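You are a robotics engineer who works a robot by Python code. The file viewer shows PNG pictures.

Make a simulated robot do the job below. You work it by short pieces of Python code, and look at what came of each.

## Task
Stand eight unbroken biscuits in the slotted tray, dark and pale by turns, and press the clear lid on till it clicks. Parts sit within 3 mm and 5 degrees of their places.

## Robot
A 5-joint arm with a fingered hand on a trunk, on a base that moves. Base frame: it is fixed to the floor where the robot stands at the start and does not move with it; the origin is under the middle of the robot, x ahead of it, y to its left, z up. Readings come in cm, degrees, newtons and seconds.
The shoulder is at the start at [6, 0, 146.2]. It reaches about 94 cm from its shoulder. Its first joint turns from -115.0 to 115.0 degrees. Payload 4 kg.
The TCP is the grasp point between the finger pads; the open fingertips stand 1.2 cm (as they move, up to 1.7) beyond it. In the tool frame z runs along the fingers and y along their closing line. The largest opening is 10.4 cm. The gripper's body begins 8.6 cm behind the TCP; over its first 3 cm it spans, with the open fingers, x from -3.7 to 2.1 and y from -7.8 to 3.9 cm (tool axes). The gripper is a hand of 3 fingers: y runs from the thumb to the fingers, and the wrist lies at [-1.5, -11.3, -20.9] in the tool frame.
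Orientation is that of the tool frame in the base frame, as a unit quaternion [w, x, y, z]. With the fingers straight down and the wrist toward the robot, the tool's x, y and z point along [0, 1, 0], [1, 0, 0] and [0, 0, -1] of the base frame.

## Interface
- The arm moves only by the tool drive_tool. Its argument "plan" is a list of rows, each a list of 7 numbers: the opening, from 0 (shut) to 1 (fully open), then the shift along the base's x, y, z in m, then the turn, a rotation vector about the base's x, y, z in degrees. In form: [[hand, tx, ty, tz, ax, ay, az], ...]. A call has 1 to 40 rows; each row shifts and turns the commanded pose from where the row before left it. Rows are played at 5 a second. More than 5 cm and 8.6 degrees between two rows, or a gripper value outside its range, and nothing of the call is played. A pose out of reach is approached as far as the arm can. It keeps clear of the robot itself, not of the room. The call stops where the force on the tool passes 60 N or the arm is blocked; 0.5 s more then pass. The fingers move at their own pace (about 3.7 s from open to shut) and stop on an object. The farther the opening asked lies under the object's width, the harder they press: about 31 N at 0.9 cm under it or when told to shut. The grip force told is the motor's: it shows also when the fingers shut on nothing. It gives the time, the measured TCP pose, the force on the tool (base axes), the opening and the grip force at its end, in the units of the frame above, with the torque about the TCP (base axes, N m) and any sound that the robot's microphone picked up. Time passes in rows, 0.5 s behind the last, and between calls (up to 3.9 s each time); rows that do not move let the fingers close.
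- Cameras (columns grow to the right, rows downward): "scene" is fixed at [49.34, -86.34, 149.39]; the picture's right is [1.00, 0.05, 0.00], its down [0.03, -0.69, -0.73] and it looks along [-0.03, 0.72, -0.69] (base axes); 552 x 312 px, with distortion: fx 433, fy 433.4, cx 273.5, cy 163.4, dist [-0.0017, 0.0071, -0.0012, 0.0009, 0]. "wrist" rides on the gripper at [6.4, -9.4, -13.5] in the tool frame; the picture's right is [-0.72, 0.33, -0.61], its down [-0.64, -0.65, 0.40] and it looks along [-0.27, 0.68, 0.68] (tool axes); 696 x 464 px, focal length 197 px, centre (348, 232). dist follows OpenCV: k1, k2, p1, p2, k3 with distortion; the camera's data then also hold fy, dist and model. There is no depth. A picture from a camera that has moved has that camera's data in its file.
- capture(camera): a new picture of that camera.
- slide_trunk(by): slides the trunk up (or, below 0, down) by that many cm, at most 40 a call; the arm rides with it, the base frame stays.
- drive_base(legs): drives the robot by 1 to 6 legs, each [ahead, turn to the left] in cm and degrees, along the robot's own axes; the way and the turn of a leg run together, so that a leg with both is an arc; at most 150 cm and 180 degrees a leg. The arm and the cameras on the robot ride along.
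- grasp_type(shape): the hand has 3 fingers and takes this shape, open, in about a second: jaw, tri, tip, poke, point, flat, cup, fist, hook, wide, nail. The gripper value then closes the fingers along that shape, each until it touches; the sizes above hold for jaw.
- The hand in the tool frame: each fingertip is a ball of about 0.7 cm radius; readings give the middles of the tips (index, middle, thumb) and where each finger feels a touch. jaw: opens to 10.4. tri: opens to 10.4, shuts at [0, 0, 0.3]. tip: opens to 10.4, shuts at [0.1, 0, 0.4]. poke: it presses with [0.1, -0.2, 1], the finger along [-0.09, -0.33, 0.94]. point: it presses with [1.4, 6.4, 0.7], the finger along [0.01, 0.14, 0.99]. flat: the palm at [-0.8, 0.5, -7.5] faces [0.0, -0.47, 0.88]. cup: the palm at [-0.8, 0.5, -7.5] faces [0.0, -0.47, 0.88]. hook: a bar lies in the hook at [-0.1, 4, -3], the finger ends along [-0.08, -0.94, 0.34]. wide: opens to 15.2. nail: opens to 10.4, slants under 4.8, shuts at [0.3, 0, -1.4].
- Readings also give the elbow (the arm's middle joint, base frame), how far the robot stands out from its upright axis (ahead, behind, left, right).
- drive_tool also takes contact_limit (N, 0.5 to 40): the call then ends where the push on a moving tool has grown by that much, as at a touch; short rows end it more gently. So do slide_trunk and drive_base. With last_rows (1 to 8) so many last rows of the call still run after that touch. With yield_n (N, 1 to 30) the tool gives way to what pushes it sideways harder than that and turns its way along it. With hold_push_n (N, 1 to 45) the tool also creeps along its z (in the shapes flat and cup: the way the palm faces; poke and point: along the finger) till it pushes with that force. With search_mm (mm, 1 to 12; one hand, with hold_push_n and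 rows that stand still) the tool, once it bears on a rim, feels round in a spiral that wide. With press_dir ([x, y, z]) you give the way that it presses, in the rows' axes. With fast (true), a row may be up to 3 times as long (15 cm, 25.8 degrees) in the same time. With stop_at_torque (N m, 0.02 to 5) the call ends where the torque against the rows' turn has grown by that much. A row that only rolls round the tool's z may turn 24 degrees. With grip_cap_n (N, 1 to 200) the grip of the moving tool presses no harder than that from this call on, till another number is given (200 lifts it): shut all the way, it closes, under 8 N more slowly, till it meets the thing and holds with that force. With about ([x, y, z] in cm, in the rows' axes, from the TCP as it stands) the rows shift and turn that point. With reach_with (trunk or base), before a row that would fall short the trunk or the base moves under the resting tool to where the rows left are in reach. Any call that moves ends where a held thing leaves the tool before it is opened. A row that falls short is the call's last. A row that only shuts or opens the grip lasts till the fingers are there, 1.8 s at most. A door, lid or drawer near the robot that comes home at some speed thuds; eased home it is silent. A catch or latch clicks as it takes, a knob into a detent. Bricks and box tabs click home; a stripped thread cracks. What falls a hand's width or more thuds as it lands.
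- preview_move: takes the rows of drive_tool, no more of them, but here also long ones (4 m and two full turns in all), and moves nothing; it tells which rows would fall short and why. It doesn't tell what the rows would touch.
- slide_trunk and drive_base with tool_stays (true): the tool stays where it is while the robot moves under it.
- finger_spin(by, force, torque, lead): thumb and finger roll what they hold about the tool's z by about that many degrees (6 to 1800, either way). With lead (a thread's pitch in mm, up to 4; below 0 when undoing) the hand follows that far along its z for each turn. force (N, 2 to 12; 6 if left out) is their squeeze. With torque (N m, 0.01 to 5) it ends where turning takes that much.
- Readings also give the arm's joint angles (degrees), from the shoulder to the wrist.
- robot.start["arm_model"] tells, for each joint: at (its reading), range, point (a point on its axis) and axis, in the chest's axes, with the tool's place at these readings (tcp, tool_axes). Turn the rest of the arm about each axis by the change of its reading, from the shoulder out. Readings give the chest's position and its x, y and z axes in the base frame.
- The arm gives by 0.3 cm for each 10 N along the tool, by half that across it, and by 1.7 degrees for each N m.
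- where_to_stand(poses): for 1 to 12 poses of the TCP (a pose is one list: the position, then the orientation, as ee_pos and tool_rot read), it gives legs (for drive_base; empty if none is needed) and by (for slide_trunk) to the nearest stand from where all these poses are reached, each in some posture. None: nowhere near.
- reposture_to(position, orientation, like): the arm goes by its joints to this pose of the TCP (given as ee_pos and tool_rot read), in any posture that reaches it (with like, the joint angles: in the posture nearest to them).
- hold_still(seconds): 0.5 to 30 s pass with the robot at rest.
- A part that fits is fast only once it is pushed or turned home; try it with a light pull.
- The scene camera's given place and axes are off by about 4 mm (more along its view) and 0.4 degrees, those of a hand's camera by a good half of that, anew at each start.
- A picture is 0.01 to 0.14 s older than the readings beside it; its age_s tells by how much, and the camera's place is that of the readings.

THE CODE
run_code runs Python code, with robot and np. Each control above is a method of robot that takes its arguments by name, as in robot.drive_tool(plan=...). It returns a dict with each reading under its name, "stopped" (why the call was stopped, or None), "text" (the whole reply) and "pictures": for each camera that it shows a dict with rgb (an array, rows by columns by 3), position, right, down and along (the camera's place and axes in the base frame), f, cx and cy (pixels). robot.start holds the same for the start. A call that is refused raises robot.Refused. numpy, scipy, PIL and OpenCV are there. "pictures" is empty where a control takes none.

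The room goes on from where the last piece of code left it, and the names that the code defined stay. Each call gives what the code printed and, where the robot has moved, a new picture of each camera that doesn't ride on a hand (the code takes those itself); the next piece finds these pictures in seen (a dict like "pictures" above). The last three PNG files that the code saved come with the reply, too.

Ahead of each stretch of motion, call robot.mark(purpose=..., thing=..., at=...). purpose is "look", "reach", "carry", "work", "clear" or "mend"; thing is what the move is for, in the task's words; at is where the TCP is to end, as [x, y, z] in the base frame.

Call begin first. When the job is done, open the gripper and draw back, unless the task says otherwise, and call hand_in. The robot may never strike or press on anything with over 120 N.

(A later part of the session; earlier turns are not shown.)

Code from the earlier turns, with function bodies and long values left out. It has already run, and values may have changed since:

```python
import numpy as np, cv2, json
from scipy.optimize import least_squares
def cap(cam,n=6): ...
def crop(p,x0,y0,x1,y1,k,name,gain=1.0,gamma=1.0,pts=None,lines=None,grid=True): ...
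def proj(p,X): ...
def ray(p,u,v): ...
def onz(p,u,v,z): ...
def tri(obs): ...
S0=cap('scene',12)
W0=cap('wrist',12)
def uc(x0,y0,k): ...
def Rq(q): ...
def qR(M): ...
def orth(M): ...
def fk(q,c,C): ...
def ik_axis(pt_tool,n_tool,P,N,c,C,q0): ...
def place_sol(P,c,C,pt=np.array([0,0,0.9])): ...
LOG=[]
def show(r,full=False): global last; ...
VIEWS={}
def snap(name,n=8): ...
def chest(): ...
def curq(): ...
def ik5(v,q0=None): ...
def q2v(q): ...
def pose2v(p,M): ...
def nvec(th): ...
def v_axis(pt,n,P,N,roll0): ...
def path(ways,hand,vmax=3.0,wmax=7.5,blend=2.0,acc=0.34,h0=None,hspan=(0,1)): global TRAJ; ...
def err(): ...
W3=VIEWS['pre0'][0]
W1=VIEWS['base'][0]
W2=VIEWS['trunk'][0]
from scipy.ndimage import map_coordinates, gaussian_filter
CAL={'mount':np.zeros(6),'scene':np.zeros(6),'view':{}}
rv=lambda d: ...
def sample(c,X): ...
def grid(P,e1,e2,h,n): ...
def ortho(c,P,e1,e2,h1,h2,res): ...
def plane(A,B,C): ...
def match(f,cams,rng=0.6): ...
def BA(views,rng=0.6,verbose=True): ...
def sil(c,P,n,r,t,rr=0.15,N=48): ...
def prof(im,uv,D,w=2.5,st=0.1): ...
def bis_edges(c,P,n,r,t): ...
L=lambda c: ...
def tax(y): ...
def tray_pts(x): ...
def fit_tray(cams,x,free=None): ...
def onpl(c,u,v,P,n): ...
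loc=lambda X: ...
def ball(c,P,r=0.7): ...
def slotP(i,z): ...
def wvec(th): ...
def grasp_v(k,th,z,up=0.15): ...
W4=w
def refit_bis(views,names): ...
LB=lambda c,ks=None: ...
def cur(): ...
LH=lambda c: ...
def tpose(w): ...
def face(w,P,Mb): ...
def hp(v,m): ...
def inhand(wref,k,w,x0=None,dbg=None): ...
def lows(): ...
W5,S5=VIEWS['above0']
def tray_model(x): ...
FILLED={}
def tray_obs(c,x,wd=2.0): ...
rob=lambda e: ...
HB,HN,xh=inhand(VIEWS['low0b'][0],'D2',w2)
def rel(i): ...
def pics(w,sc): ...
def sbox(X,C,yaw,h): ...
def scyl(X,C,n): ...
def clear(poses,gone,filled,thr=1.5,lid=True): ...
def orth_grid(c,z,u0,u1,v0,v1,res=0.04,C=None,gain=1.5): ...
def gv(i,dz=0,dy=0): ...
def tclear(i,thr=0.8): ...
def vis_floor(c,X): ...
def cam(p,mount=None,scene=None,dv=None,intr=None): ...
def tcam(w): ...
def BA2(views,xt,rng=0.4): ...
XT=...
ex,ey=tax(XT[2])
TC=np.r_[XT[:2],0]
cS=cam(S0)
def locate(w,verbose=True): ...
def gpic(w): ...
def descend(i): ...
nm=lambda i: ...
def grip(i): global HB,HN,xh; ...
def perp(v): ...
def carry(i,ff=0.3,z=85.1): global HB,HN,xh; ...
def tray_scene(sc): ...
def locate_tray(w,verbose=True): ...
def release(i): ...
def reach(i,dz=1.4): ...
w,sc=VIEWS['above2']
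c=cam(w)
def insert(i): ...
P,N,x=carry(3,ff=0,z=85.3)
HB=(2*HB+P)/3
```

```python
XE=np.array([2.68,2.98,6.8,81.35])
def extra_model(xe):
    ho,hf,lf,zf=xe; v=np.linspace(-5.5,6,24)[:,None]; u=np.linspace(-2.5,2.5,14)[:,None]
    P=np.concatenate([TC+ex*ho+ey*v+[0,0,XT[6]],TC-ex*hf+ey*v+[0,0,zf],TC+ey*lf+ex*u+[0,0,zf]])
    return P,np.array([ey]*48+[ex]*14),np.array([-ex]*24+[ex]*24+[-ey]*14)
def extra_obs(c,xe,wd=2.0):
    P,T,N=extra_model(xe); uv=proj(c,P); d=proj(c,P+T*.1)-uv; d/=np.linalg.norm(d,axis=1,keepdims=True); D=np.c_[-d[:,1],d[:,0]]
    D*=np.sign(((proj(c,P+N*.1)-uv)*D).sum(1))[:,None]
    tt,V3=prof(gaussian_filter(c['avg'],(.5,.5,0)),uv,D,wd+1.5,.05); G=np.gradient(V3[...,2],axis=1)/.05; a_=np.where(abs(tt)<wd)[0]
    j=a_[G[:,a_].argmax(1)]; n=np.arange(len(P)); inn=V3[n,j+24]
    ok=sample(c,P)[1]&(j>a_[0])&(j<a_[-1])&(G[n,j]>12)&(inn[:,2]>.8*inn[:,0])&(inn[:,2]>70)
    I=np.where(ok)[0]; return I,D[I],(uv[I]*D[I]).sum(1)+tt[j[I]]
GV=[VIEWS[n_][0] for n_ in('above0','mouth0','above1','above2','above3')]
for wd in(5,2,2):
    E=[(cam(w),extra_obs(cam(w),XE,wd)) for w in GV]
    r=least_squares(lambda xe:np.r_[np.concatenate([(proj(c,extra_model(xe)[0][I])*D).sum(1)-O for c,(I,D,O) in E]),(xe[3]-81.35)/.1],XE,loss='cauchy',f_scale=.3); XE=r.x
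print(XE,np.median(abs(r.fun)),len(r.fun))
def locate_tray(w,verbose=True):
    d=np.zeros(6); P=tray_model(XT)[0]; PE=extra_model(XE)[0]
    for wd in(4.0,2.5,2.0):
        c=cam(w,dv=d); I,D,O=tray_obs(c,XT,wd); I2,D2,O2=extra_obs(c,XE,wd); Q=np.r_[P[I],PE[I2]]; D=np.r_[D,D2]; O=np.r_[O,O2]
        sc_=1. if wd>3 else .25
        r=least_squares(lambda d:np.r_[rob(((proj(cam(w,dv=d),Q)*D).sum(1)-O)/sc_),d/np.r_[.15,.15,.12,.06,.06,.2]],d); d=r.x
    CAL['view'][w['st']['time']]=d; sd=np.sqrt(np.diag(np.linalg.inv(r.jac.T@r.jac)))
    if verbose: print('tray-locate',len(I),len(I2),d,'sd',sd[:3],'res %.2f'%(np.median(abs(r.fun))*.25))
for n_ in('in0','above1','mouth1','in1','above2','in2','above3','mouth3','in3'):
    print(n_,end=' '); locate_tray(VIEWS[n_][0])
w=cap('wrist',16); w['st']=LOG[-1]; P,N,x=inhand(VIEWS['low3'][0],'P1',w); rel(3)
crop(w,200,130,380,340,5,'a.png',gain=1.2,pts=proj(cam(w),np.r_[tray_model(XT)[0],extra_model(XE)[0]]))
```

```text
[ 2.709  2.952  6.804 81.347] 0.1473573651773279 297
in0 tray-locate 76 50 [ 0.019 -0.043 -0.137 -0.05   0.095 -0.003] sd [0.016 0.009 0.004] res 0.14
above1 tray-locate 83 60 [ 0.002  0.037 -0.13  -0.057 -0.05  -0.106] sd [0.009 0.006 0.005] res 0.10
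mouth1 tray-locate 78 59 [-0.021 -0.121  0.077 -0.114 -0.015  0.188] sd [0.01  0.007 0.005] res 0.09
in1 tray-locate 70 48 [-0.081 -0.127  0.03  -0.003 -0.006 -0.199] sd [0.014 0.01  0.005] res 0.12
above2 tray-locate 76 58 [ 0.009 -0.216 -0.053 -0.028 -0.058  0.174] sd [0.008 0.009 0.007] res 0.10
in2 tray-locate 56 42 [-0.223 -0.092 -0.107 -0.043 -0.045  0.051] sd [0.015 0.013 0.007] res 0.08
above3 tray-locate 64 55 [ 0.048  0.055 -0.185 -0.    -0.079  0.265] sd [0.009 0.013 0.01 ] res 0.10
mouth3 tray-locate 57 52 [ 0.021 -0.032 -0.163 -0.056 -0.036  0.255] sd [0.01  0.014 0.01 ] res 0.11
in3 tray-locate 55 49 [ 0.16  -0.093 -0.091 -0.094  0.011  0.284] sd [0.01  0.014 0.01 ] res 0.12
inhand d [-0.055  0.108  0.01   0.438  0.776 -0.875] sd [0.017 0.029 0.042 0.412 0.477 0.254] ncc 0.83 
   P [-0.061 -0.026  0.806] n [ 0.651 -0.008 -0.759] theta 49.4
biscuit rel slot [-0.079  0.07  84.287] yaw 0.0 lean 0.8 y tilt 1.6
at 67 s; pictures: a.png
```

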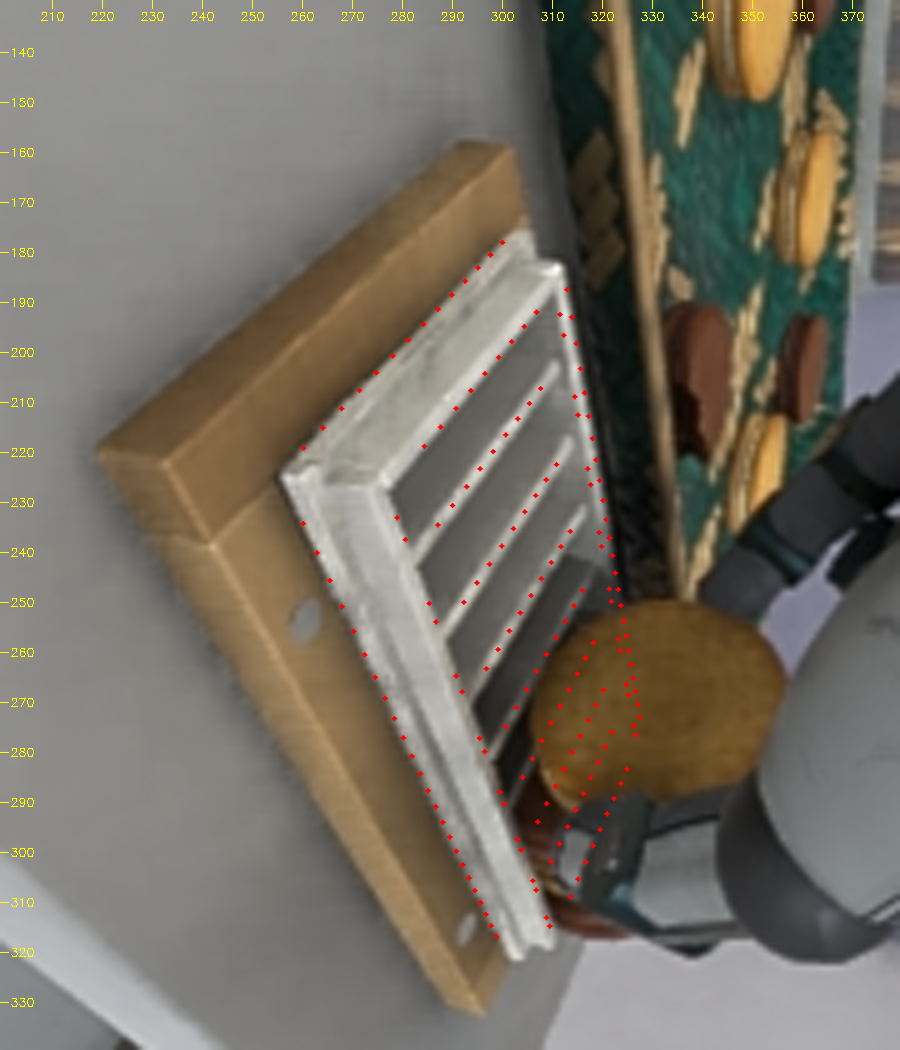

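```python
AIM=-0.04*ex-0.06*ey
def keep_v(i,z):
    """same pitch and roll, biscuit moved onto the slot's middle"""
    p,M=cur(); v=pose2v(p,M); v[:3]+=slotP(i,z)+AIM-(p+M@HB); return v
def lower(i):
    o=rel(i)
    r=show(robot.drive_tool(plan=path([keep_v(i,o[2]-.15),keep_v(i,82.68)],0,vmax=.35,acc=.5,blend=.1),contact_limit=3))
    w,sc=snap('in%d'%i,5); locate_tray(w); o=rel(i); pics(w,sc)
    return o[2]<82.9
robot.mark(purpose='mend',thing='pale biscuit',at=[float(x) for x in keep_v(3,82.7)[:3]])
va=v_axis(HB,HN,slotP(3,84.35)+AIM-.02*ey,ey,-60)
show(robot.drive_tool(plan=path([va],0,vmax=.45,acc=1)))
w,sc=snap('mouth3b',5); locate_tray(w); o=rel(3)
if -0.17<o[1]<0.03: print(lower(3))
```

```text
{'stopped': None, 'time': 68.1, 'ee_pos': [40.39, -31.62, 84.81], 'tool_rot': [0.28, 0.681, 0.607, -0.298], 'force': [-0.6, 0.5, -0.2], 'opening': 4.08, 'finger_force': 5.5, 'fingertips': [[0.02, 2.66, 0.42], [-0.9, -0.32, -5.97], [0.07, -2.82, 0.24]]} [('touch', [[-0.01, 2.2, 0.42], None, [0.19, -2.42, 0.35]])]
tray-locate 54 49 [ 0.193 -0.053 -0.06  -0.134 -0.021  0.425] sd [0.01  0.014 0.01 ] res 0.13
biscuit rel slot [-0.072 -0.072 84.292] yaw 0.3 lean 0.4 y tilt 1.2
biscuit rel slot [-0.072 -0.072 84.292] yaw 0.3 lean 0.4 y tilt 1.2
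{'stopped': None, 'time': 69.6, 'ee_pos': [40.57, -31.72, 83.19], 'tool_rot': [0.282, 0.681, 0.607, -0.299], 'force': [0.7, 0.3, -1.4], 'opening': 4.0, 'finger_force': 6.0, 'fingertips': [[0.02, 2.66, 0.42], [-0.9, -0.32, -5.97], [-0.02, -2.9, 0.29]]} [('touch', [[0.07, 2.17, 0.41], None, [0.1, -2.42, 0.37]])]
tray-locate 47 40 [ 0.051 -0.054 -0.044 -0.034 -0.007  0.017] sd [0.016 0.017 0.009] res 0.09
biscuit rel slot [-0.027 -0.169 82.69 ] yaw -0.1 lean 0.3 y tilt 1.2
True
at 70 s; pictures: scene, ab.png
```

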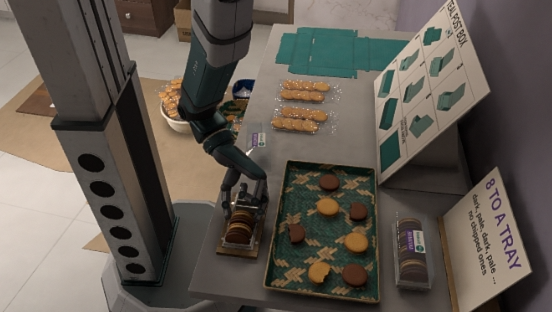

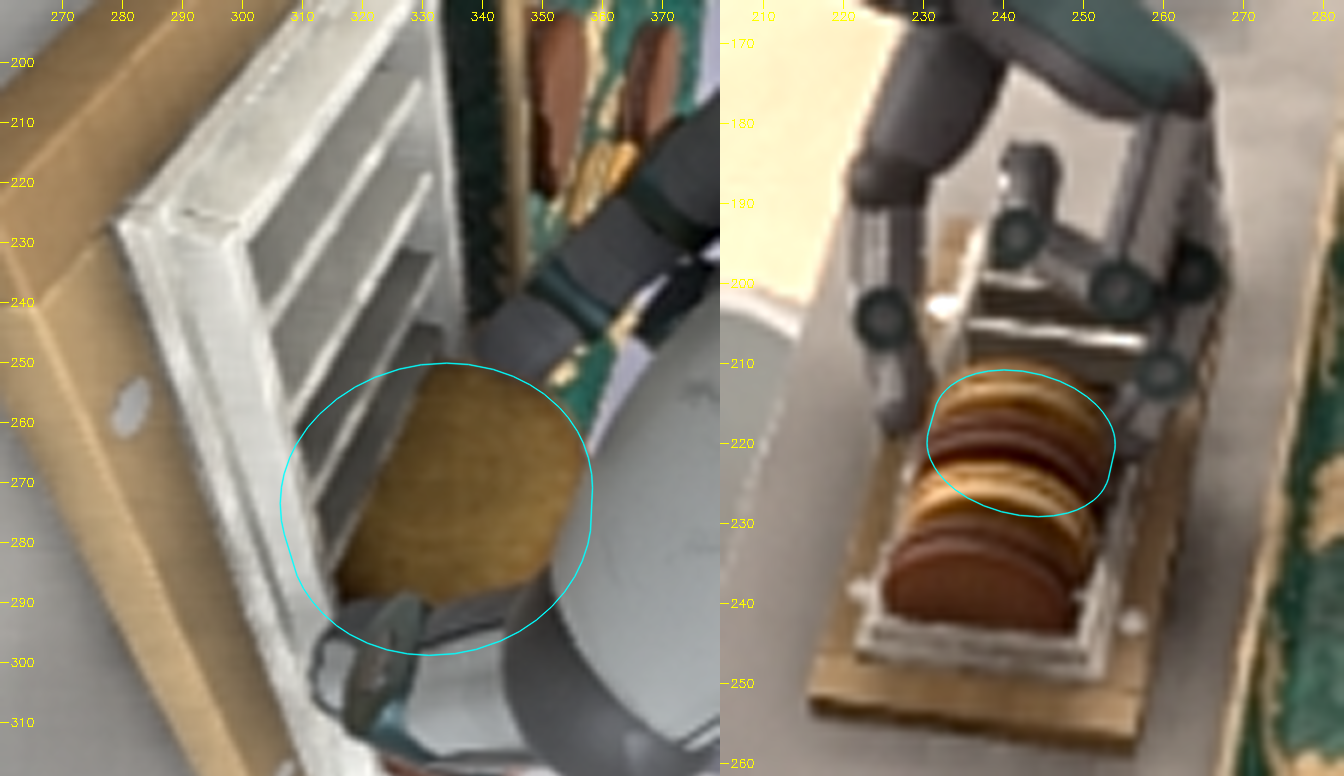

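```python
release(3); reach(4); descend(4)
```

```text
{'stopped': None, 'time': 71.7, 'ee_pos': [40.52, -31.1, 87.25], 'tool_rot': [0.282, 0.676, 0.612, -0.298], 'force': [-0.2, 1.0, -0.3], 'opening': 5.46, 'finger_force': 0.1, 'fingertips': [[0.06, 3.34, 0.35], [-0.9, -0.41, -4.78], [0.03, -3.49, 0.35]]} []
clear {'rimy-1': (0.64, 0)} rows 17
{'stopped': None, 'time': 75.6, 'ee_pos': [61.48, -42.67, 82.96], 'tool_rot': [-0.002, 0.925, -0.006, 0.38], 'force': [-0.7, 0.1, -0.6], 'opening': 5.46, 'finger_force': 0.1, 'fingertips': [[0.06, 3.34, 0.35], [-0.9, -0.41, -4.78], [0.03, -3.49, 0.35]]} []
  off [ 0.141  0.084 -0.076] [ 0.473 -0.029 -0.046] trunk [-87.7, 11.3] tilt [0.0, -0.0166, 0.9999]
locate 18 [-0.032  0.019  0.041 -0.016  0.032  0.056] res 0.11
  true off [ 0.109  0.103 -0.035]
{'stopped': None, 'time': 77.3, 'ee_pos': [61.44, -42.67, 81.52], 'tool_rot': [0.002, 0.925, -0.003, 0.379], 'force': [0.0, -0.9, 0.9], 'opening': 5.45, 'finger_force': 0.1, 'fingertips': [[0.06, 3.34, 0.35], [-0.9, -0.41, -4.78], [0.03, -3.49, 0.35]]} [('touch', [None, None, [-0.38, -3.73, 1.12]])]
locate 17 [-0.113 -0.069  0.095 -0.018 -0.075 -0.022] res 0.14
  true off [-0.012  0.014 -0.021]
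at 77 s; pictures: scene, t.png, a.png
```

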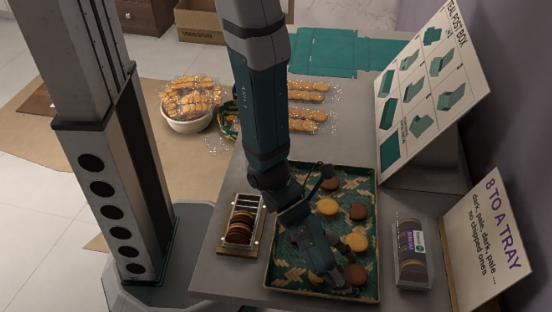

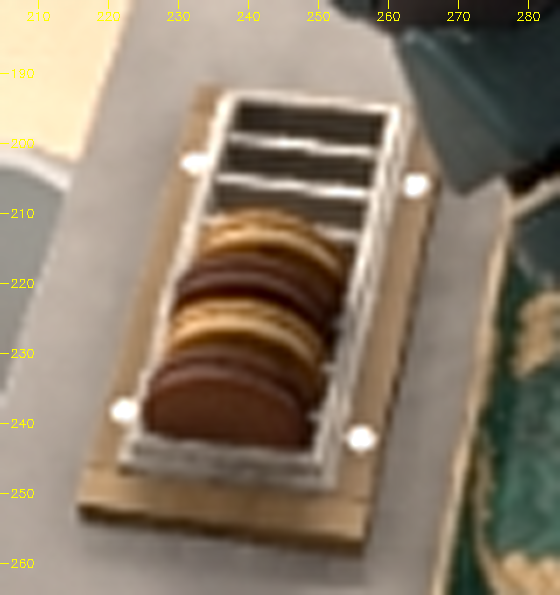

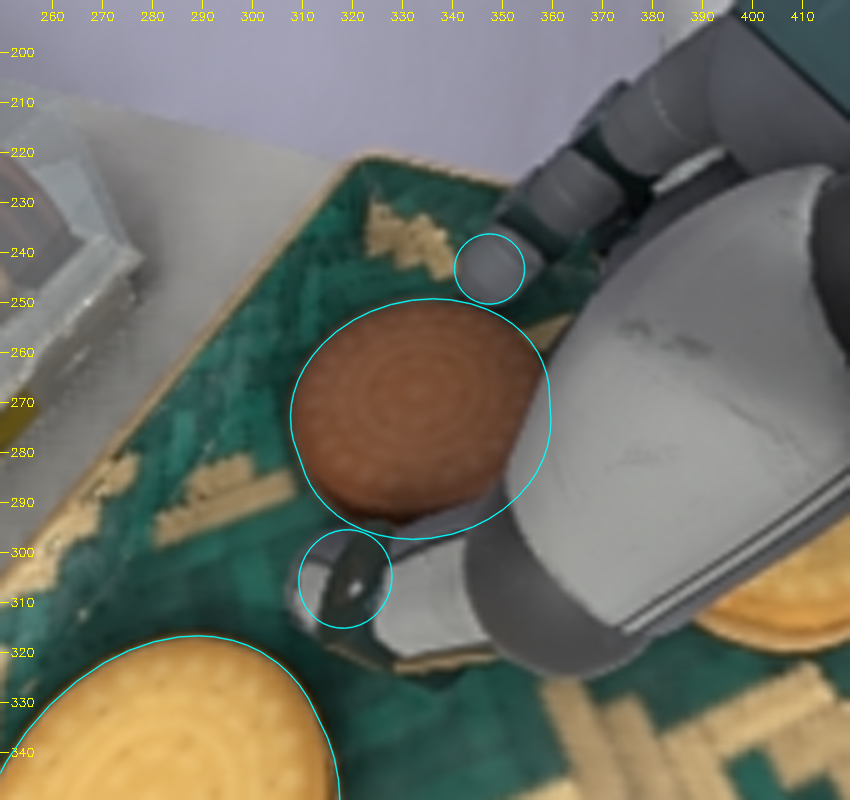

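```python
def insert(i):
    o=rel(i); p,M=cur(); tilt=np.degrees(np.arccos((M@HN)@ey))
    va=keep_v(i,84.45) if tilt<.9 else v_axis(HB,HN,slotP(i,84.45)+AIM,ey,-60)
    r=show(robot.drive_tool(plan=path([va],0,vmax=.45,acc=1)))
    w,sc=snap('mouth%d'%i,5); locate_tray(w); o=rel(i)
    if not -0.19<o[1]<0.07: pics(w,sc); print('NOT centred'); return False
    return lower(i)
def put(i):
    global HB
    grip(i); P,N,x=carry(i,ff=0,z=85.3)
    assert np.linalg.norm(P-HB)<.2 and N@HN>np.cos(np.radians(2.5))
    HB=(2*HB+P)/3
    return insert(i)
ok=put(4); print(ok)
```

```text
{'stopped': None, 'time': 78.8, 'ee_pos': [61.47, -42.65, 81.51], 'tool_rot': [0.002, 0.925, -0.003, 0.379], 'force': [0.2, 0.8, 1.6], 'opening': 4.2, 'finger_force': 5.2, 'fingertips': [[-0.03, 2.59, 0.43], [-0.95, -0.24, -5.34], [0.12, -3.15, 0.29]]} [('mean force', [-0.05, 0.36, 1.42]), ('touch', [[-0.01, 2.22, 0.46], None, [0.01, -2.62, 0.5]])]
locate 17 [-0.103 -0.042  0.094  0.028 -0.046 -0.032] res 0.12
inhand d [ 0.101 -0.283  0.146 -0.256 -0.582 -0.78 ] sd [0.011 0.018 0.025 0.29  0.326 0.202] ncc 0.90 
   P [-0.127 -0.219  0.569] n [ 0.71   0.006 -0.704] theta 44.8
clear {'rimy-1': (0.41, 0), 'P3': (0.75, 1)} rows 19
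biscuit clear 0.30678830536397966 7.691499937902277
{'stopped': None, 'time': 83.1, 'ee_pos': [41.01, -30.35, 85.57], 'tool_rot': [0.256, 0.683, 0.623, -0.283], 'force': [-0.2, -0.2, -0.7], 'opening': 4.11, 'finger_force': 6.0, 'fingertips': [[-0.03, 2.59, 0.43], [-0.89, -0.17, -5.79], [-0.05, -2.99, 0.31]]} [('touch', [[0.0, 2.16, 0.44], None, [-0.01, -2.37, 0.27]])]
  off [ 0.05  -0.176 -0.043] [-0.076  0.02   0.006] trunk [-87.7, 11.3] tilt [0.0, -0.0165, 0.9999]
tray-locate 52 51 [-0.007  0.008  0.05  -0.04  -0.047  0.041] sd [0.009 0.015 0.012] res 0.08
  perp off -0.07809440301525258
inhand d [ 0.101 -0.218  0.035 -0.351 -0.364 -0.484] sd [0.015 0.024 0.034 0.379 0.42  0.254] ncc 0.84 
   P [-0.206 -0.154  0.647] n [ 0.707  0.008 -0.707] theta 45.0
biscuit rel slot [ 0.06  -0.164 85.307] yaw 0.0 lean -0.1 y tilt -0.1
biscuit rel slot [ 0.082 -0.2   85.307] yaw 0.0 lean -0.1 y tilt -0.1
{'stopped': None, 'time': 83.9, 'ee_pos': [40.96, -30.21, 84.68], 'tool_rot': [0.256, 0.683, 0.623, -0.283], 'force': [0.6, 0.7, -0.1], 'opening': 4.11, 'finger_force': 5.7, 'fingertips': [[-0.03, 2.59, 0.43], [-0.89, -0.17, -5.79], [-0.05, -2.99, 0.31]]} [('touch', [[0.0, 2.12, 0.38], None, [0.0, -2.39, 0.36]])]
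tray-locate 43 42 [-0.04  -0.042  0.024 -0.031 -0.047  0.081] sd [0.01  0.017 0.013] res 0.10
biscuit rel slot [-0.01  -0.119 84.392] yaw 0.1 lean -0.1 y tilt -0.1
biscuit rel slot [-0.01  -0.119 84.392] yaw 0.1 lean -0.1 y tilt -0.1
{'stopped': None, 'time': 85.6, 'ee_pos': [40.89, -30.17, 83.01], 'tool_rot': [0.257, 0.683, 0.623, -0.283], 'force': [1.2, -0.5, -0.1], 'opening': 4.11, 'finger_force': 6.0, 'fingertips': [[-0.05, 2.67, 0.42], [-0.89, -0.17, -5.79], [-0.05, -2.99, 0.31]]} [('touch', [[0.05, 2.27, 0.39], None, [0.1, -2.54, 0.28]])]
tray-locate 32 33 [ 0.039 -0.004  0.001 -0.027 -0.036  0.21 ] sd [0.017 0.022 0.014] res 0.09
biscuit rel slot [-0.006 -0.041 82.699] yaw 0.2 lean -0.2 y tilt -0.1
True
at 86 s; pictures: scene, ab.png
```

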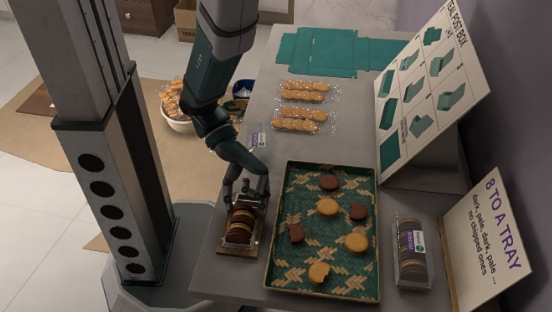

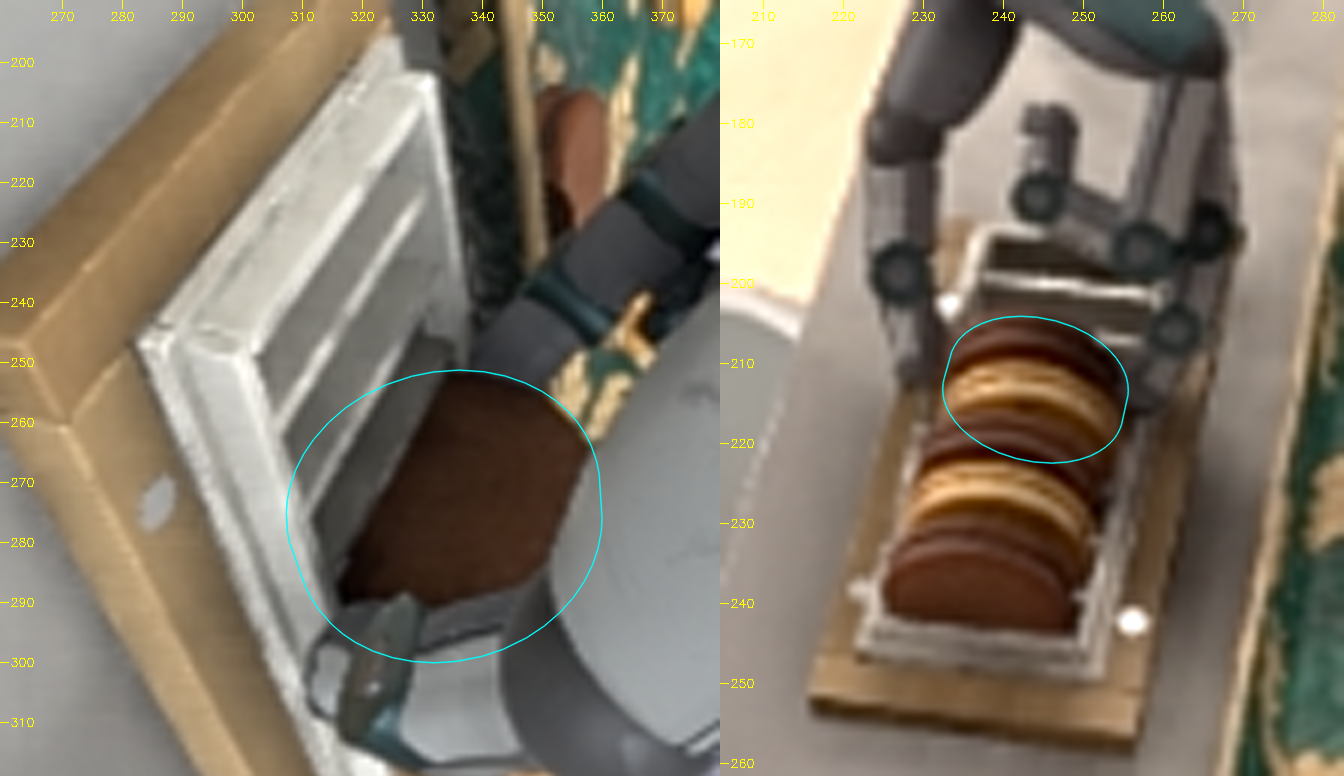

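```python
release(4); reach(5); descend(5)
```

```text
{'stopped': None, 'time': 87.6, 'ee_pos': [40.93, -29.49, 87.11], 'tool_rot': [0.258, 0.68, 0.626, -0.281], 'force': [-0.2, -0.4, 0.0], 'opening': 5.51, 'finger_force': 0.1, 'fingertips': [[0.06, 3.4, 0.39], [-0.94, -0.41, -4.71], [0.03, -3.53, 0.33]]} []
clear {} rows 17
{'stopped': None, 'time': 91.5, 'ee_pos': [57.35, -27.27, 82.92], 'tool_rot': [-0.024, 0.913, 0.059, 0.403], 'force': [-0.1, -0.5, 0.4], 'opening': 5.51, 'finger_force': 0.1, 'fingertips': [[0.06, 3.4, 0.39], [-0.94, -0.41, -4.71], [0.03, -3.53, 0.33]]} []
  off [ 0.146 -0.255 -0.09 ] [-0.226  0.079 -0.144] trunk [-87.7, 11.3] tilt [0.0, -0.0165, 0.9999]
locate 37 [-0.192  0.036  0.046 -0.014 -0.     0.055] res 0.05
  true off [-0.046 -0.219 -0.044]
{'stopped': None, 'time': 92.9, 'ee_pos': [57.12, -27.05, 81.59], 'tool_rot': [-0.026, 0.913, 0.058, 0.403], 'force': [-0.4, 0.5, 0.6], 'opening': 5.51, 'finger_force': 0.1, 'fingertips': [[0.06, 3.4, 0.39], [-0.94, -0.41, -4.71], [0.03, -3.53, 0.33]]} []
locate 38 [-0.028  0.009  0.013  0.019 -0.07   0.015] res 0.05
  true off [-0.112 -0.026 -0.007]
at 93 s; pictures: scene, t.png, a.png
```

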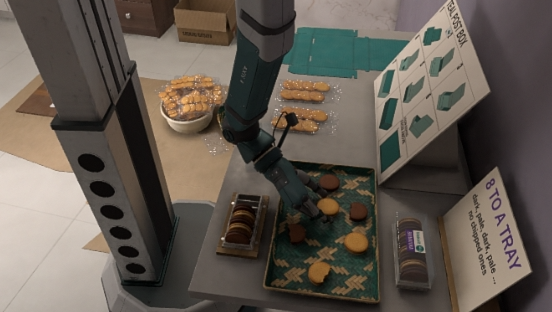

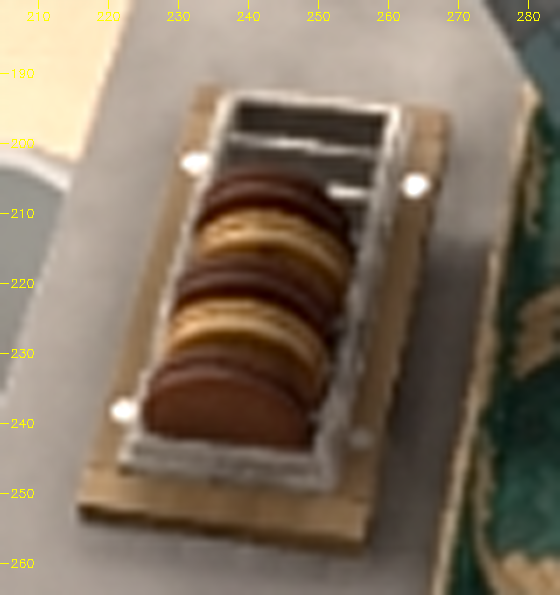

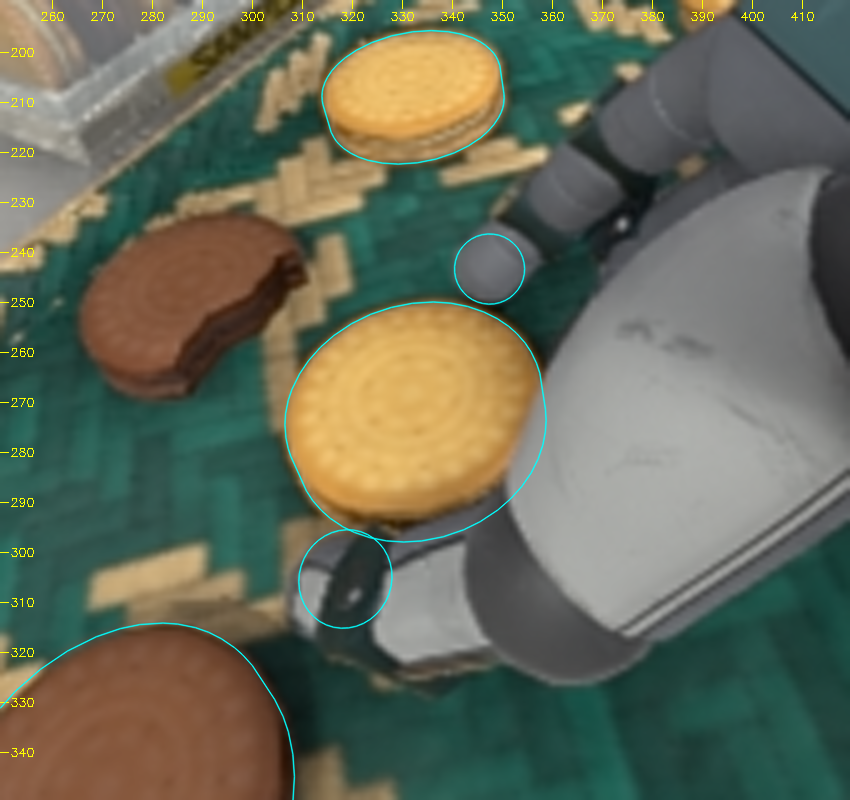

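```python
ok=put(5); print(ok)
```

```text
{'stopped': None, 'time': 94.4, 'ee_pos': [57.15, -27.04, 81.56], 'tool_rot': [-0.026, 0.913, 0.058, 0.404], 'force': [-0.7, 0.1, 0.6], 'opening': 4.14, 'finger_force': 5.7, 'fingertips': [[0.0, 2.67, 0.47], [-0.89, -0.35, -5.34], [0.03, -2.96, 0.31]]} [('mean force', [0.09, 0.05, 0.38]), ('touch', [[0.12, 2.27, 0.41], None, [0.08, -2.39, 0.43]])]
locate 38 [-0.026  0.007  0.005  0.019 -0.01   0.027] res 0.04
inhand d [ 0.026 -0.062  0.068 -0.354 -0.239  0.239] sd [0.012 0.017 0.024 0.215 0.253 0.156] ncc 0.90 
   P [-0.081 -0.074  0.744] n [ 0.743  0.005 -0.67 ] theta 42.1
clear {} rows 18
biscuit clear 0.5121772810637792 4.760701592935795
{'stopped': None, 'time': 98.4, 'ee_pos': [41.1, -28.43, 85.66], 'tool_rot': [0.243, 0.69, 0.628, -0.264], 'force': [-0.8, -0.1, -0.9], 'opening': 4.08, 'finger_force': 5.6, 'fingertips': [[0.0, 2.67, 0.47], [-0.95, -0.37, -5.82], [0.05, -2.94, 0.24]]} [('touch', [[-0.04, 2.2, 0.41], None, [0.11, -2.39, 0.31]])]
  off [ 0.123  0.078 -0.138] [-0.009  0.091  0.089] trunk [-87.7, 11.3] tilt [0.0001, -0.0165, 0.9999]
tray-locate 35 42 [-0.16  -0.066  0.055 -0.016 -0.028  0.09 ] sd [0.012 0.021 0.018] res 0.08
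  perp off -0.018325076196060778
inhand d [ 0.039 -0.072  0.023 -0.326 -0.235  0.15 ] sd [0.015 0.021 0.029 0.29  0.321 0.199] ncc 0.88 
   P [-0.123 -0.085  0.765] n [ 0.742  0.005 -0.67 ] theta 42.1
biscuit rel slot [-0.036  0.008 85.217] yaw 0.2 lean -0.0 y tilt 0.2
biscuit rel slot [-0.04  -0.007 85.221] yaw 0.2 lean -0.0 y tilt 0.2
{'stopped': None, 'time': 99.3, 'ee_pos': [40.98, -28.61, 85.05], 'tool_rot': [0.243, 0.69, 0.628, -0.264], 'force': [-0.7, 1.1, -0.5], 'opening': 4.08, 'finger_force': 5.8, 'fingertips': [[0.0, 2.67, 0.47], [-0.95, -0.37, -5.82], [0.05, -2.94, 0.24]]} [('touch', [[0.0, 2.22, 0.38], None, [0.09, -2.4, 0.41]])]
tray-locate 33 37 [-0.045  0.027 -0.081 -0.016 -0.026  0.081] sd [0.012 0.022 0.018] res 0.08
biscuit rel slot [-0.036 -0.093 84.475] yaw 0.2 lean -0.0 y tilt 0.2
biscuit rel slot [-0.036 -0.093 84.475] yaw 0.2 lean -0.0 y tilt 0.2
{'stopped': None, 'time': 101.0, 'ee_pos': [41.02, -28.42, 83.29], 'tool_rot': [0.243, 0.69, 0.628, -0.264], 'force': [0.3, -0.1, 0.3], 'opening': 4.08, 'finger_force': 5.9, 'fingertips': [[0.0, 2.67, 0.47], [-0.95, -0.37, -5.82], [0.05, -2.94, 0.24]]} [('touch', [[0.01, 2.24, 0.35], None, [0.21, -2.39, 0.33]])]
tray-locate 27 27 [-0.096 -0.108 -0.121 -0.033  0.004  0.038] sd [0.018 0.029 0.019] res 0.11
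biscuit rel slot [-0.054 -0.04  82.675] yaw 0.1 lean -0.1 y tilt 0.2
True
at 101 s; pictures: scene, ab.png
```

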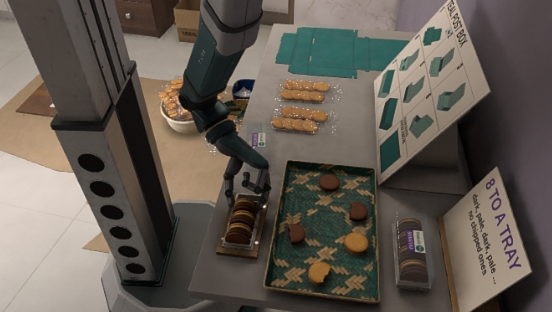

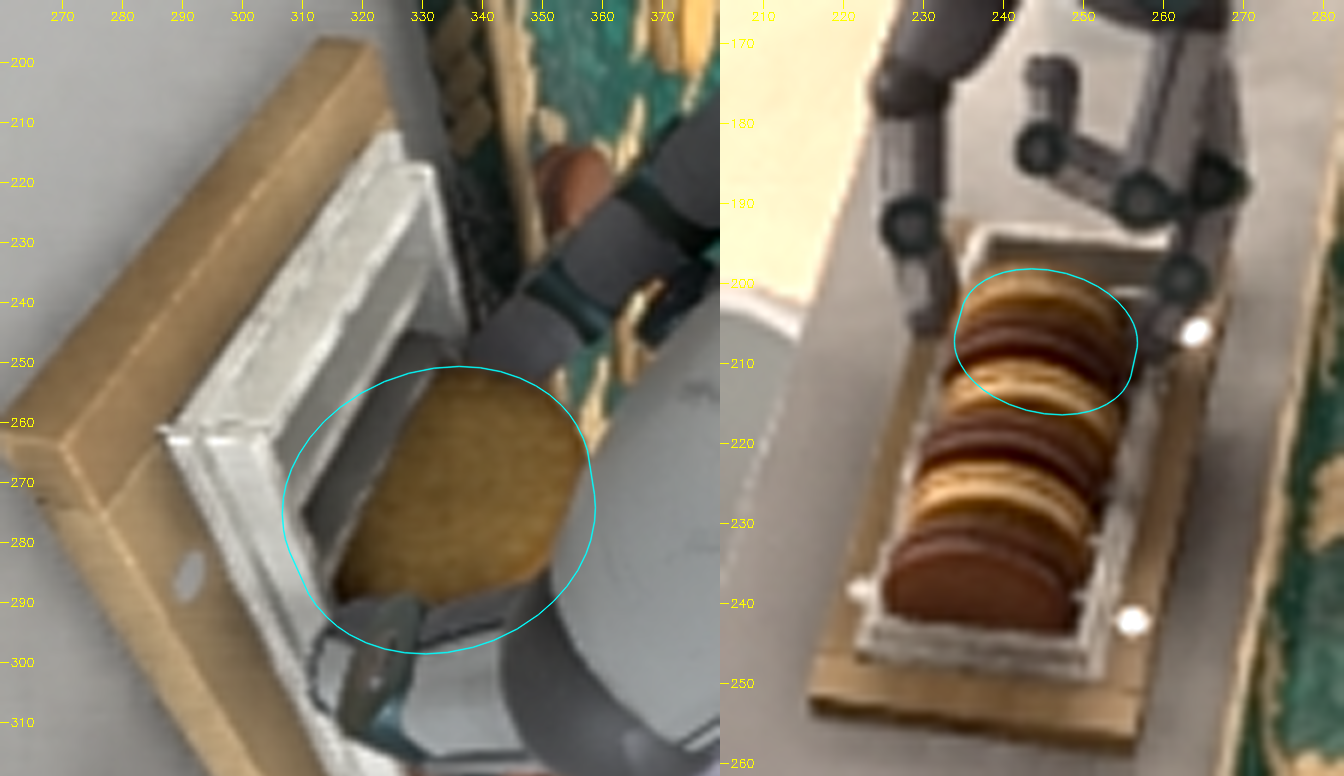

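```python
for n_ in('above3','above4','mouth4','above5','mouth5','in5'):
    w=VIEWS[n_][0]; d=CAL['view'][w['st']['time']].copy(); locate(w); print('   ',n_,d-CAL['view'][w['st']['time']]); CAL['view'][w['st']['time']]=d
crop(W2,168,290,345,425,8,'a.png',gain=1.6,gamma=1.8)
crop(W1,115,330,300,464,7,'b.png',gain=1.6,gamma=1.8)
crop(VIEWS['above5'][0],0,0,696,464,2,'c.png')
```

```text
locate 22 [-0.     0.21  -0.128  0.045  0.027 -0.018] res 0.06
    above3 [ 0.048 -0.155 -0.056 -0.045 -0.106  0.283]
locate 26 [-0.025  0.117  0.021 -0.052  0.009  0.04 ] res 0.10
    above4 [ 0.017 -0.109  0.029  0.012 -0.056  0.001]
locate 23 [-0.092  0.094  0.027 -0.026 -0.004 -0.024] res 0.09
    mouth4 [ 0.052 -0.136 -0.003 -0.005 -0.044  0.105]
locate 30 [-0.178  0.034  0.035 -0.081  0.02   0.039] res 0.10
    above5 [ 0.019 -0.1    0.02   0.065 -0.048  0.052]
locate 27 [-0.076  0.132 -0.092 -0.037  0.018 -0.038] res 0.11
    mouth5 [ 0.031 -0.105  0.011  0.021 -0.044  0.119]
locate 23 [-0.087 -0.019 -0.152 -0.062  0.013 -0.047] res 0.09
    in5 [-0.009 -0.088  0.031  0.028 -0.009  0.085]
at 101 s; pictures: a.png, b.png, c.png
```

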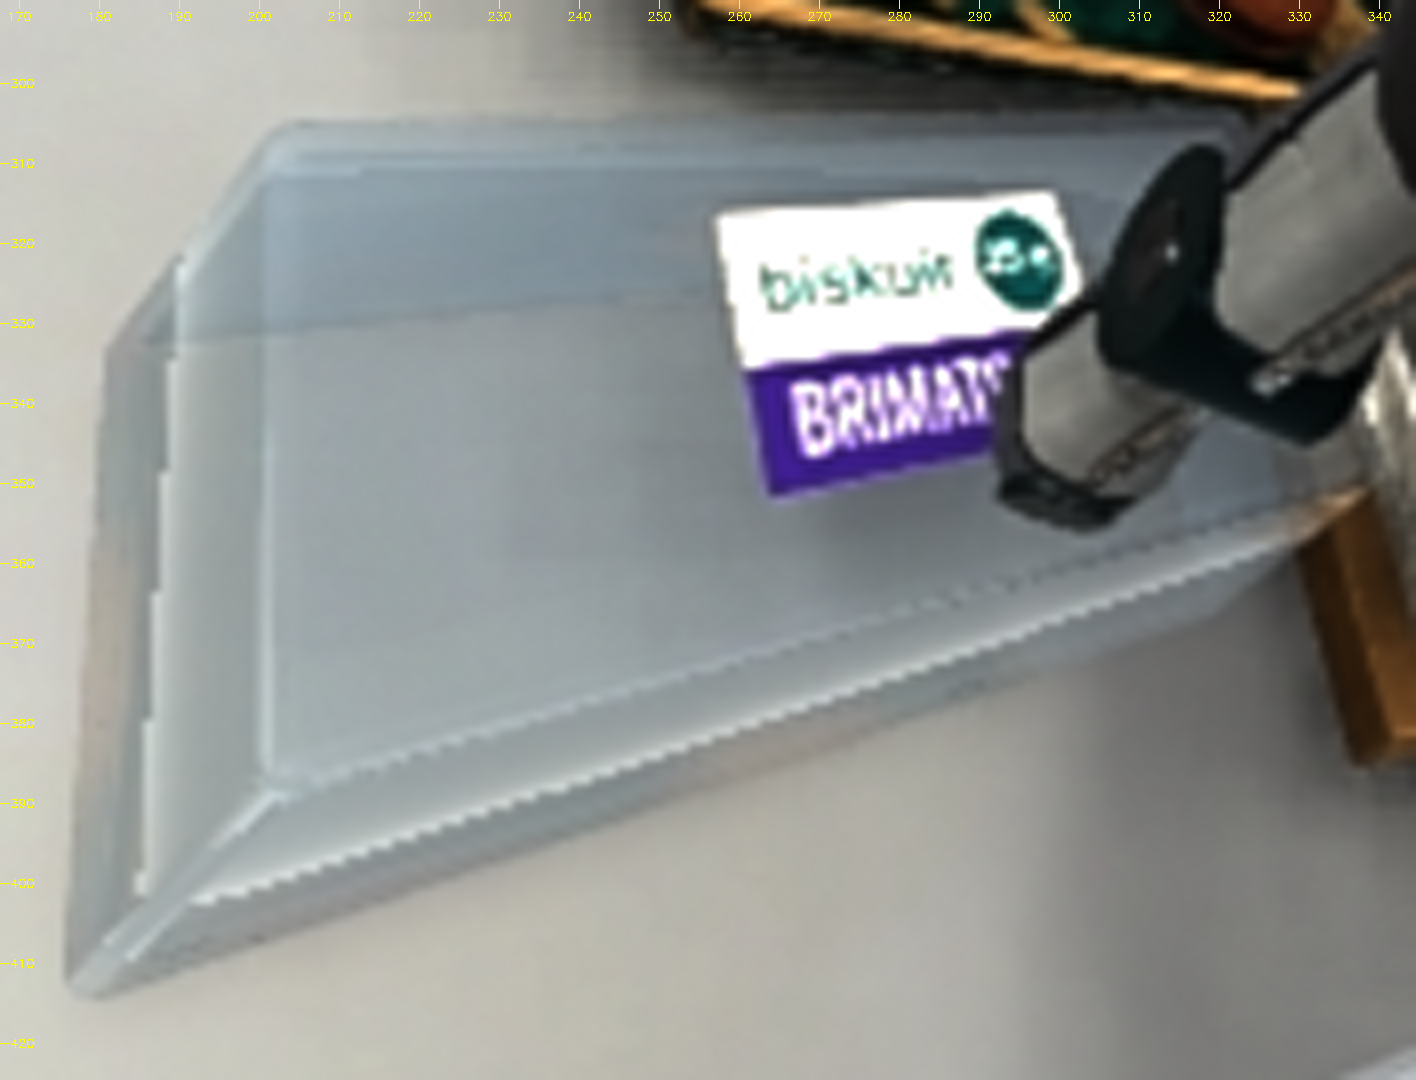

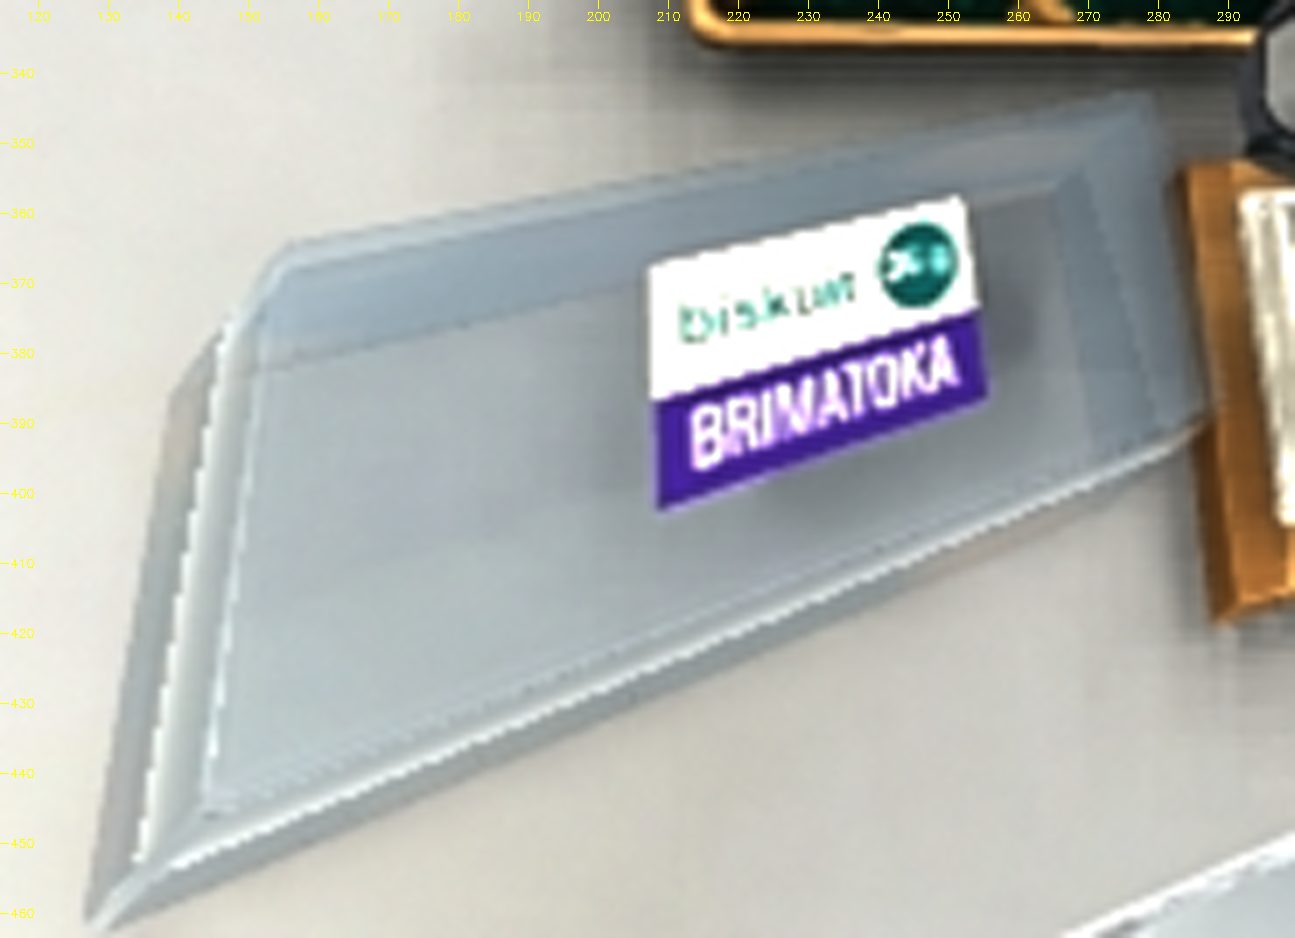

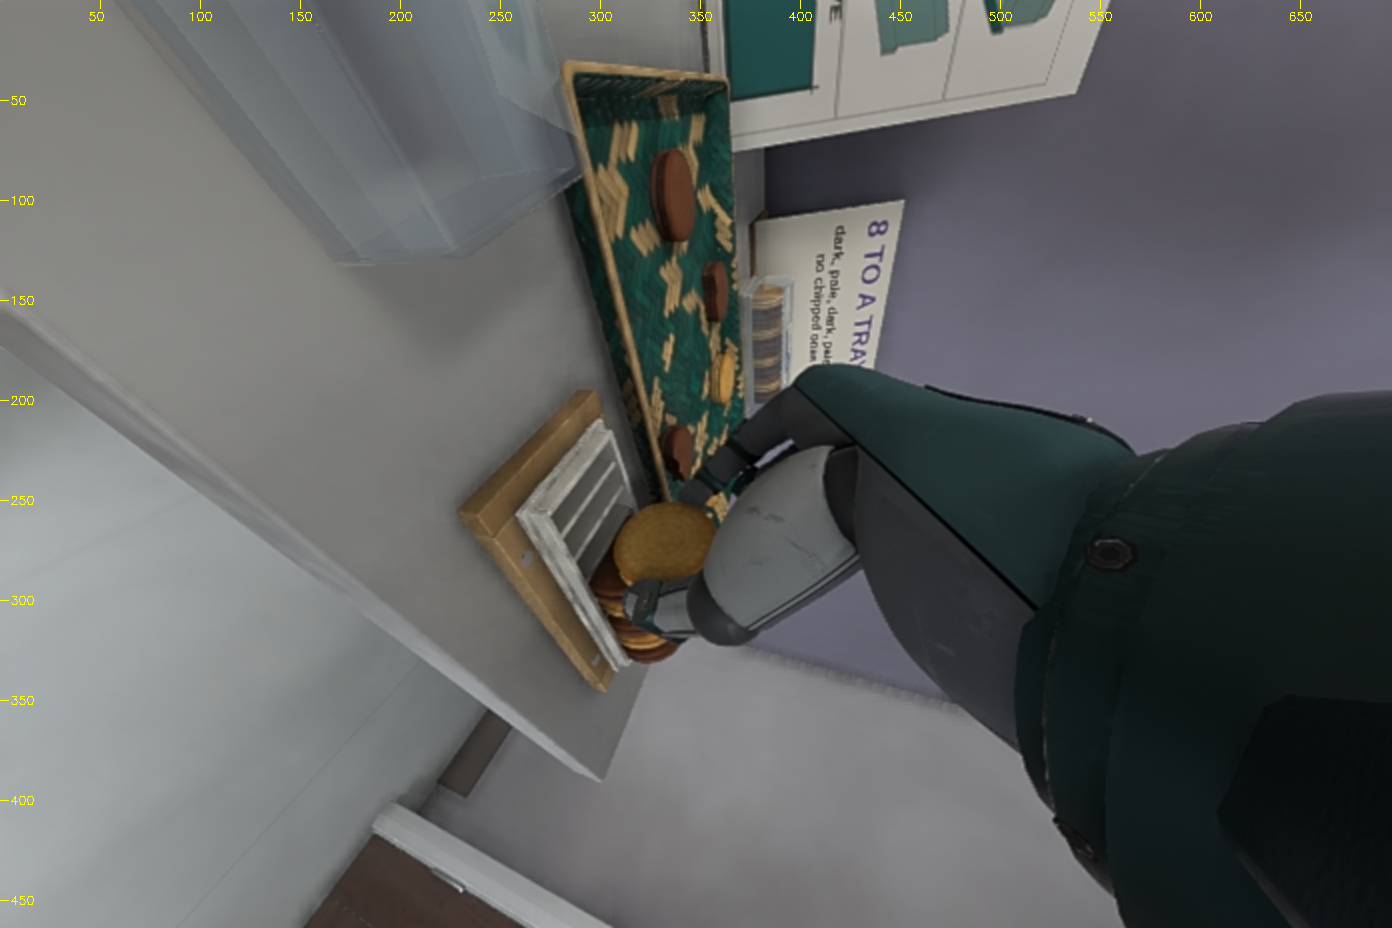

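```python
def boxpts(x):
    cx,cy,yaw,a_,b_,z0,z1=x; e1,e2=tax(yaw)
    return np.array([[cx,cy,z]+e1*sx*a_+e2*sy*b_ for z in(z0,z1) for sx,sy in((-1,-1),(1,-1),(1,1),(-1,1))])
EDG=[(0,1),(1,2),(2,3),(3,0),(4,5),(5,6),(6,7),(7,4),(0,4),(1,5),(2,6),(3,7)]
def boxlines(c,B):
    out=[]
    for i,j in EDG:
        X=B[i]+(B[j]-B[i])*np.linspace(0,1,30)[:,None]; X=X[(X-c['position'])@c['along']>2]
        if len(X)>1: out.append(proj(c,X[[0,-1]]))
    return out
l2=uc(168,290,8); l1=uc(115,330,7); l0=uc(150,250,11); ls=uc(230,125,13)
ob=[(W2,3,l2(62,1003)),(W2,2,l2(107,345)),(W2,6,l2(283,120)),(W2,0,l2(1218,618)),(W1,3,l1(84,935)),(W1,2,l1(170,392)),(W1,6,l1(285,243)),(W1,5,l1(1152,90)),(W1,4,l1(1213,425)),
    (W0,3,l0(72,748)),(W0,6,l0(255,128)),(W0,4,l0(1325,545)),(W0,0,l0(1218,695)),(S0,0,ls(198,840)),(S0,1,ls(545,842)),(S0,6,ls(560,150)),(S0,7,ls(228,150))]
r=least_squares(lambda x:np.concatenate([proj(cam(p),boxpts(x)[i])[0]-u for p,i,u in ob]),[42.6,-13,2.5,3,7,80,84.2]); XL=r.x; print(XL,r.fun.round(1))
def sil_obs(c,B,wd=2.0,n=20):
    out=[]; C=B.mean(0)
    for i,j in EDG:
        nrm=np.cross(B[j]-B[i],c['position']-B[i]); nrm/=np.linalg.norm(nrm); s_=(B-B[i])@nrm
        if s_.min()<-1e-6 and s_.max()>1e-6: continue
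        if s_.sum()>0: nrm=-nrm
        t=np.linspace(.1,.9,n); X=B[i]+(B[j]-B[i])*t[:,None]; ok=sample(c,X)[1]
        if ok.sum()<5: continue
        t=t[ok];X=X[ok]; uv=proj(c,X); d=uv[-1]-uv[0]; D=np.array([-d[1],d[0]])/np.linalg.norm(d); D*=np.sign((proj(c,X[0]+nrm*.1)[0]-uv[0])@D)
        tt,V=prof(gaussian_filter(c['avg'],(.6,.6,0)),uv,np.tile(D,(len(uv),1)),wd,.05); G=np.gradient(V[...,0]-.4*V[...,2],axis=1)/.05; k=G.argmax(1)
        for m in range(len(t)):
            if 1<k[m]<len(tt)-2 and G[m,k[m]]>1.2: out.append((i,j,t[m],*D,uv[m]@D+tt[k[m]]))
    return np.array(out).reshape(-1,6)
def sil_res(c,B,o): 
    i=o[:,0].astype(int);j=o[:,1].astype(int); return (proj(c,B[i]+(B[j]-B[i])*o[:,2:3])*o[:,3:5]).sum(1)-o[:,5]
TOFF=np.array([.025,-.11,.015,0,0,.08])
LC=[cam(p) for p in(S0,W0,W1,W2,W3,W4,W5,VIEWS['pre3'][0],VIEWS['low3'][0])]+[cam(VIEWS[n_][0],dv=CAL['view'][VIEWS[n_][0]['st']['time']]-TOFF) for n_ in('above4','above5')]
for wd in(3,2):
    E=[(c,sil_obs(c,boxpts(XL),wd)) for c in LC]; E=[e for e in E if len(e[1])]
    r=least_squares(lambda x:np.concatenate([sil_res(c,boxpts(x),o) for c,o in E]),XL,loss='cauchy',f_scale=.4); XL=r.x; print(XL,[(len(o),round(float(np.median(abs(sil_res(c,boxpts(XL),o)))),2)) for c,o in E])
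crop(W1,115,330,300,464,7,'b.png',gain=1.6,gamma=1.8,lines=boxlines(cam(W1),boxpts(XL)))
LAB=[tri([(cam(W1),*l1(*u1)),(cam(W0),*l0(*u0)),(cS,*ls(*us))]+([(cam(W2),*l2(*u2))] if u2 else []))[0] for u1,u0,us,u2 in[((989,399),(1057,461),(284,492),None),((962,196),(1033,282),(470,494),(1056,191)),((649,268),(666,249),(473,301),(716,214)),((656,513),(671,450),(290,300),(768,498))]]
print(np.array(LAB),np.mean(LAB,0))
```

```text
[ 42.491 -14.77    1.95    2.873   6.688  79.995  83.985] [ 0.   0.1  0.6 -0.5 -1.   0.3 -1.2  0.2 -0.3  0.3  1.2 -1.1 -0.7  0.6 -0.4  0.6  1.1 -1.6 -0.   0.2  0.6  0.2  1.4  0.5 -1.4  0.5  0.  -0.2 -0.5 -0.2 -0.8
 -0.3  0.3 -0.4]
[ 42.472 -14.81    2.253   2.876   6.769  79.994  83.912] [(118, 0.48), (98, 0.33), (105, 0.3), (62, 0.19), (32, 1.11), (15, 1.1), (16, 0.24), (7, 1.81), (6, 2.2), (18, 1.19), (26, 1.54)]
[ 42.481 -14.833   2.349   2.885   6.79   79.982  83.858] [(119, 0.47), (80, 0.26), (93, 0.24), (68, 0.21), (34, 0.86), (30, 0.84), (20, 0.38), (4, 0.79), (4, 0.38), (16, 0.73), (12, 0.99)]
[[ 41.088 -17.317  84.046]
 [ 44.246 -17.235  84.054]
 [ 44.008 -12.344  84.06 ]
 [ 40.837 -12.475  84.093]] [ 42.545 -14.843  84.063]
at 101 s; pictures: b.png
```

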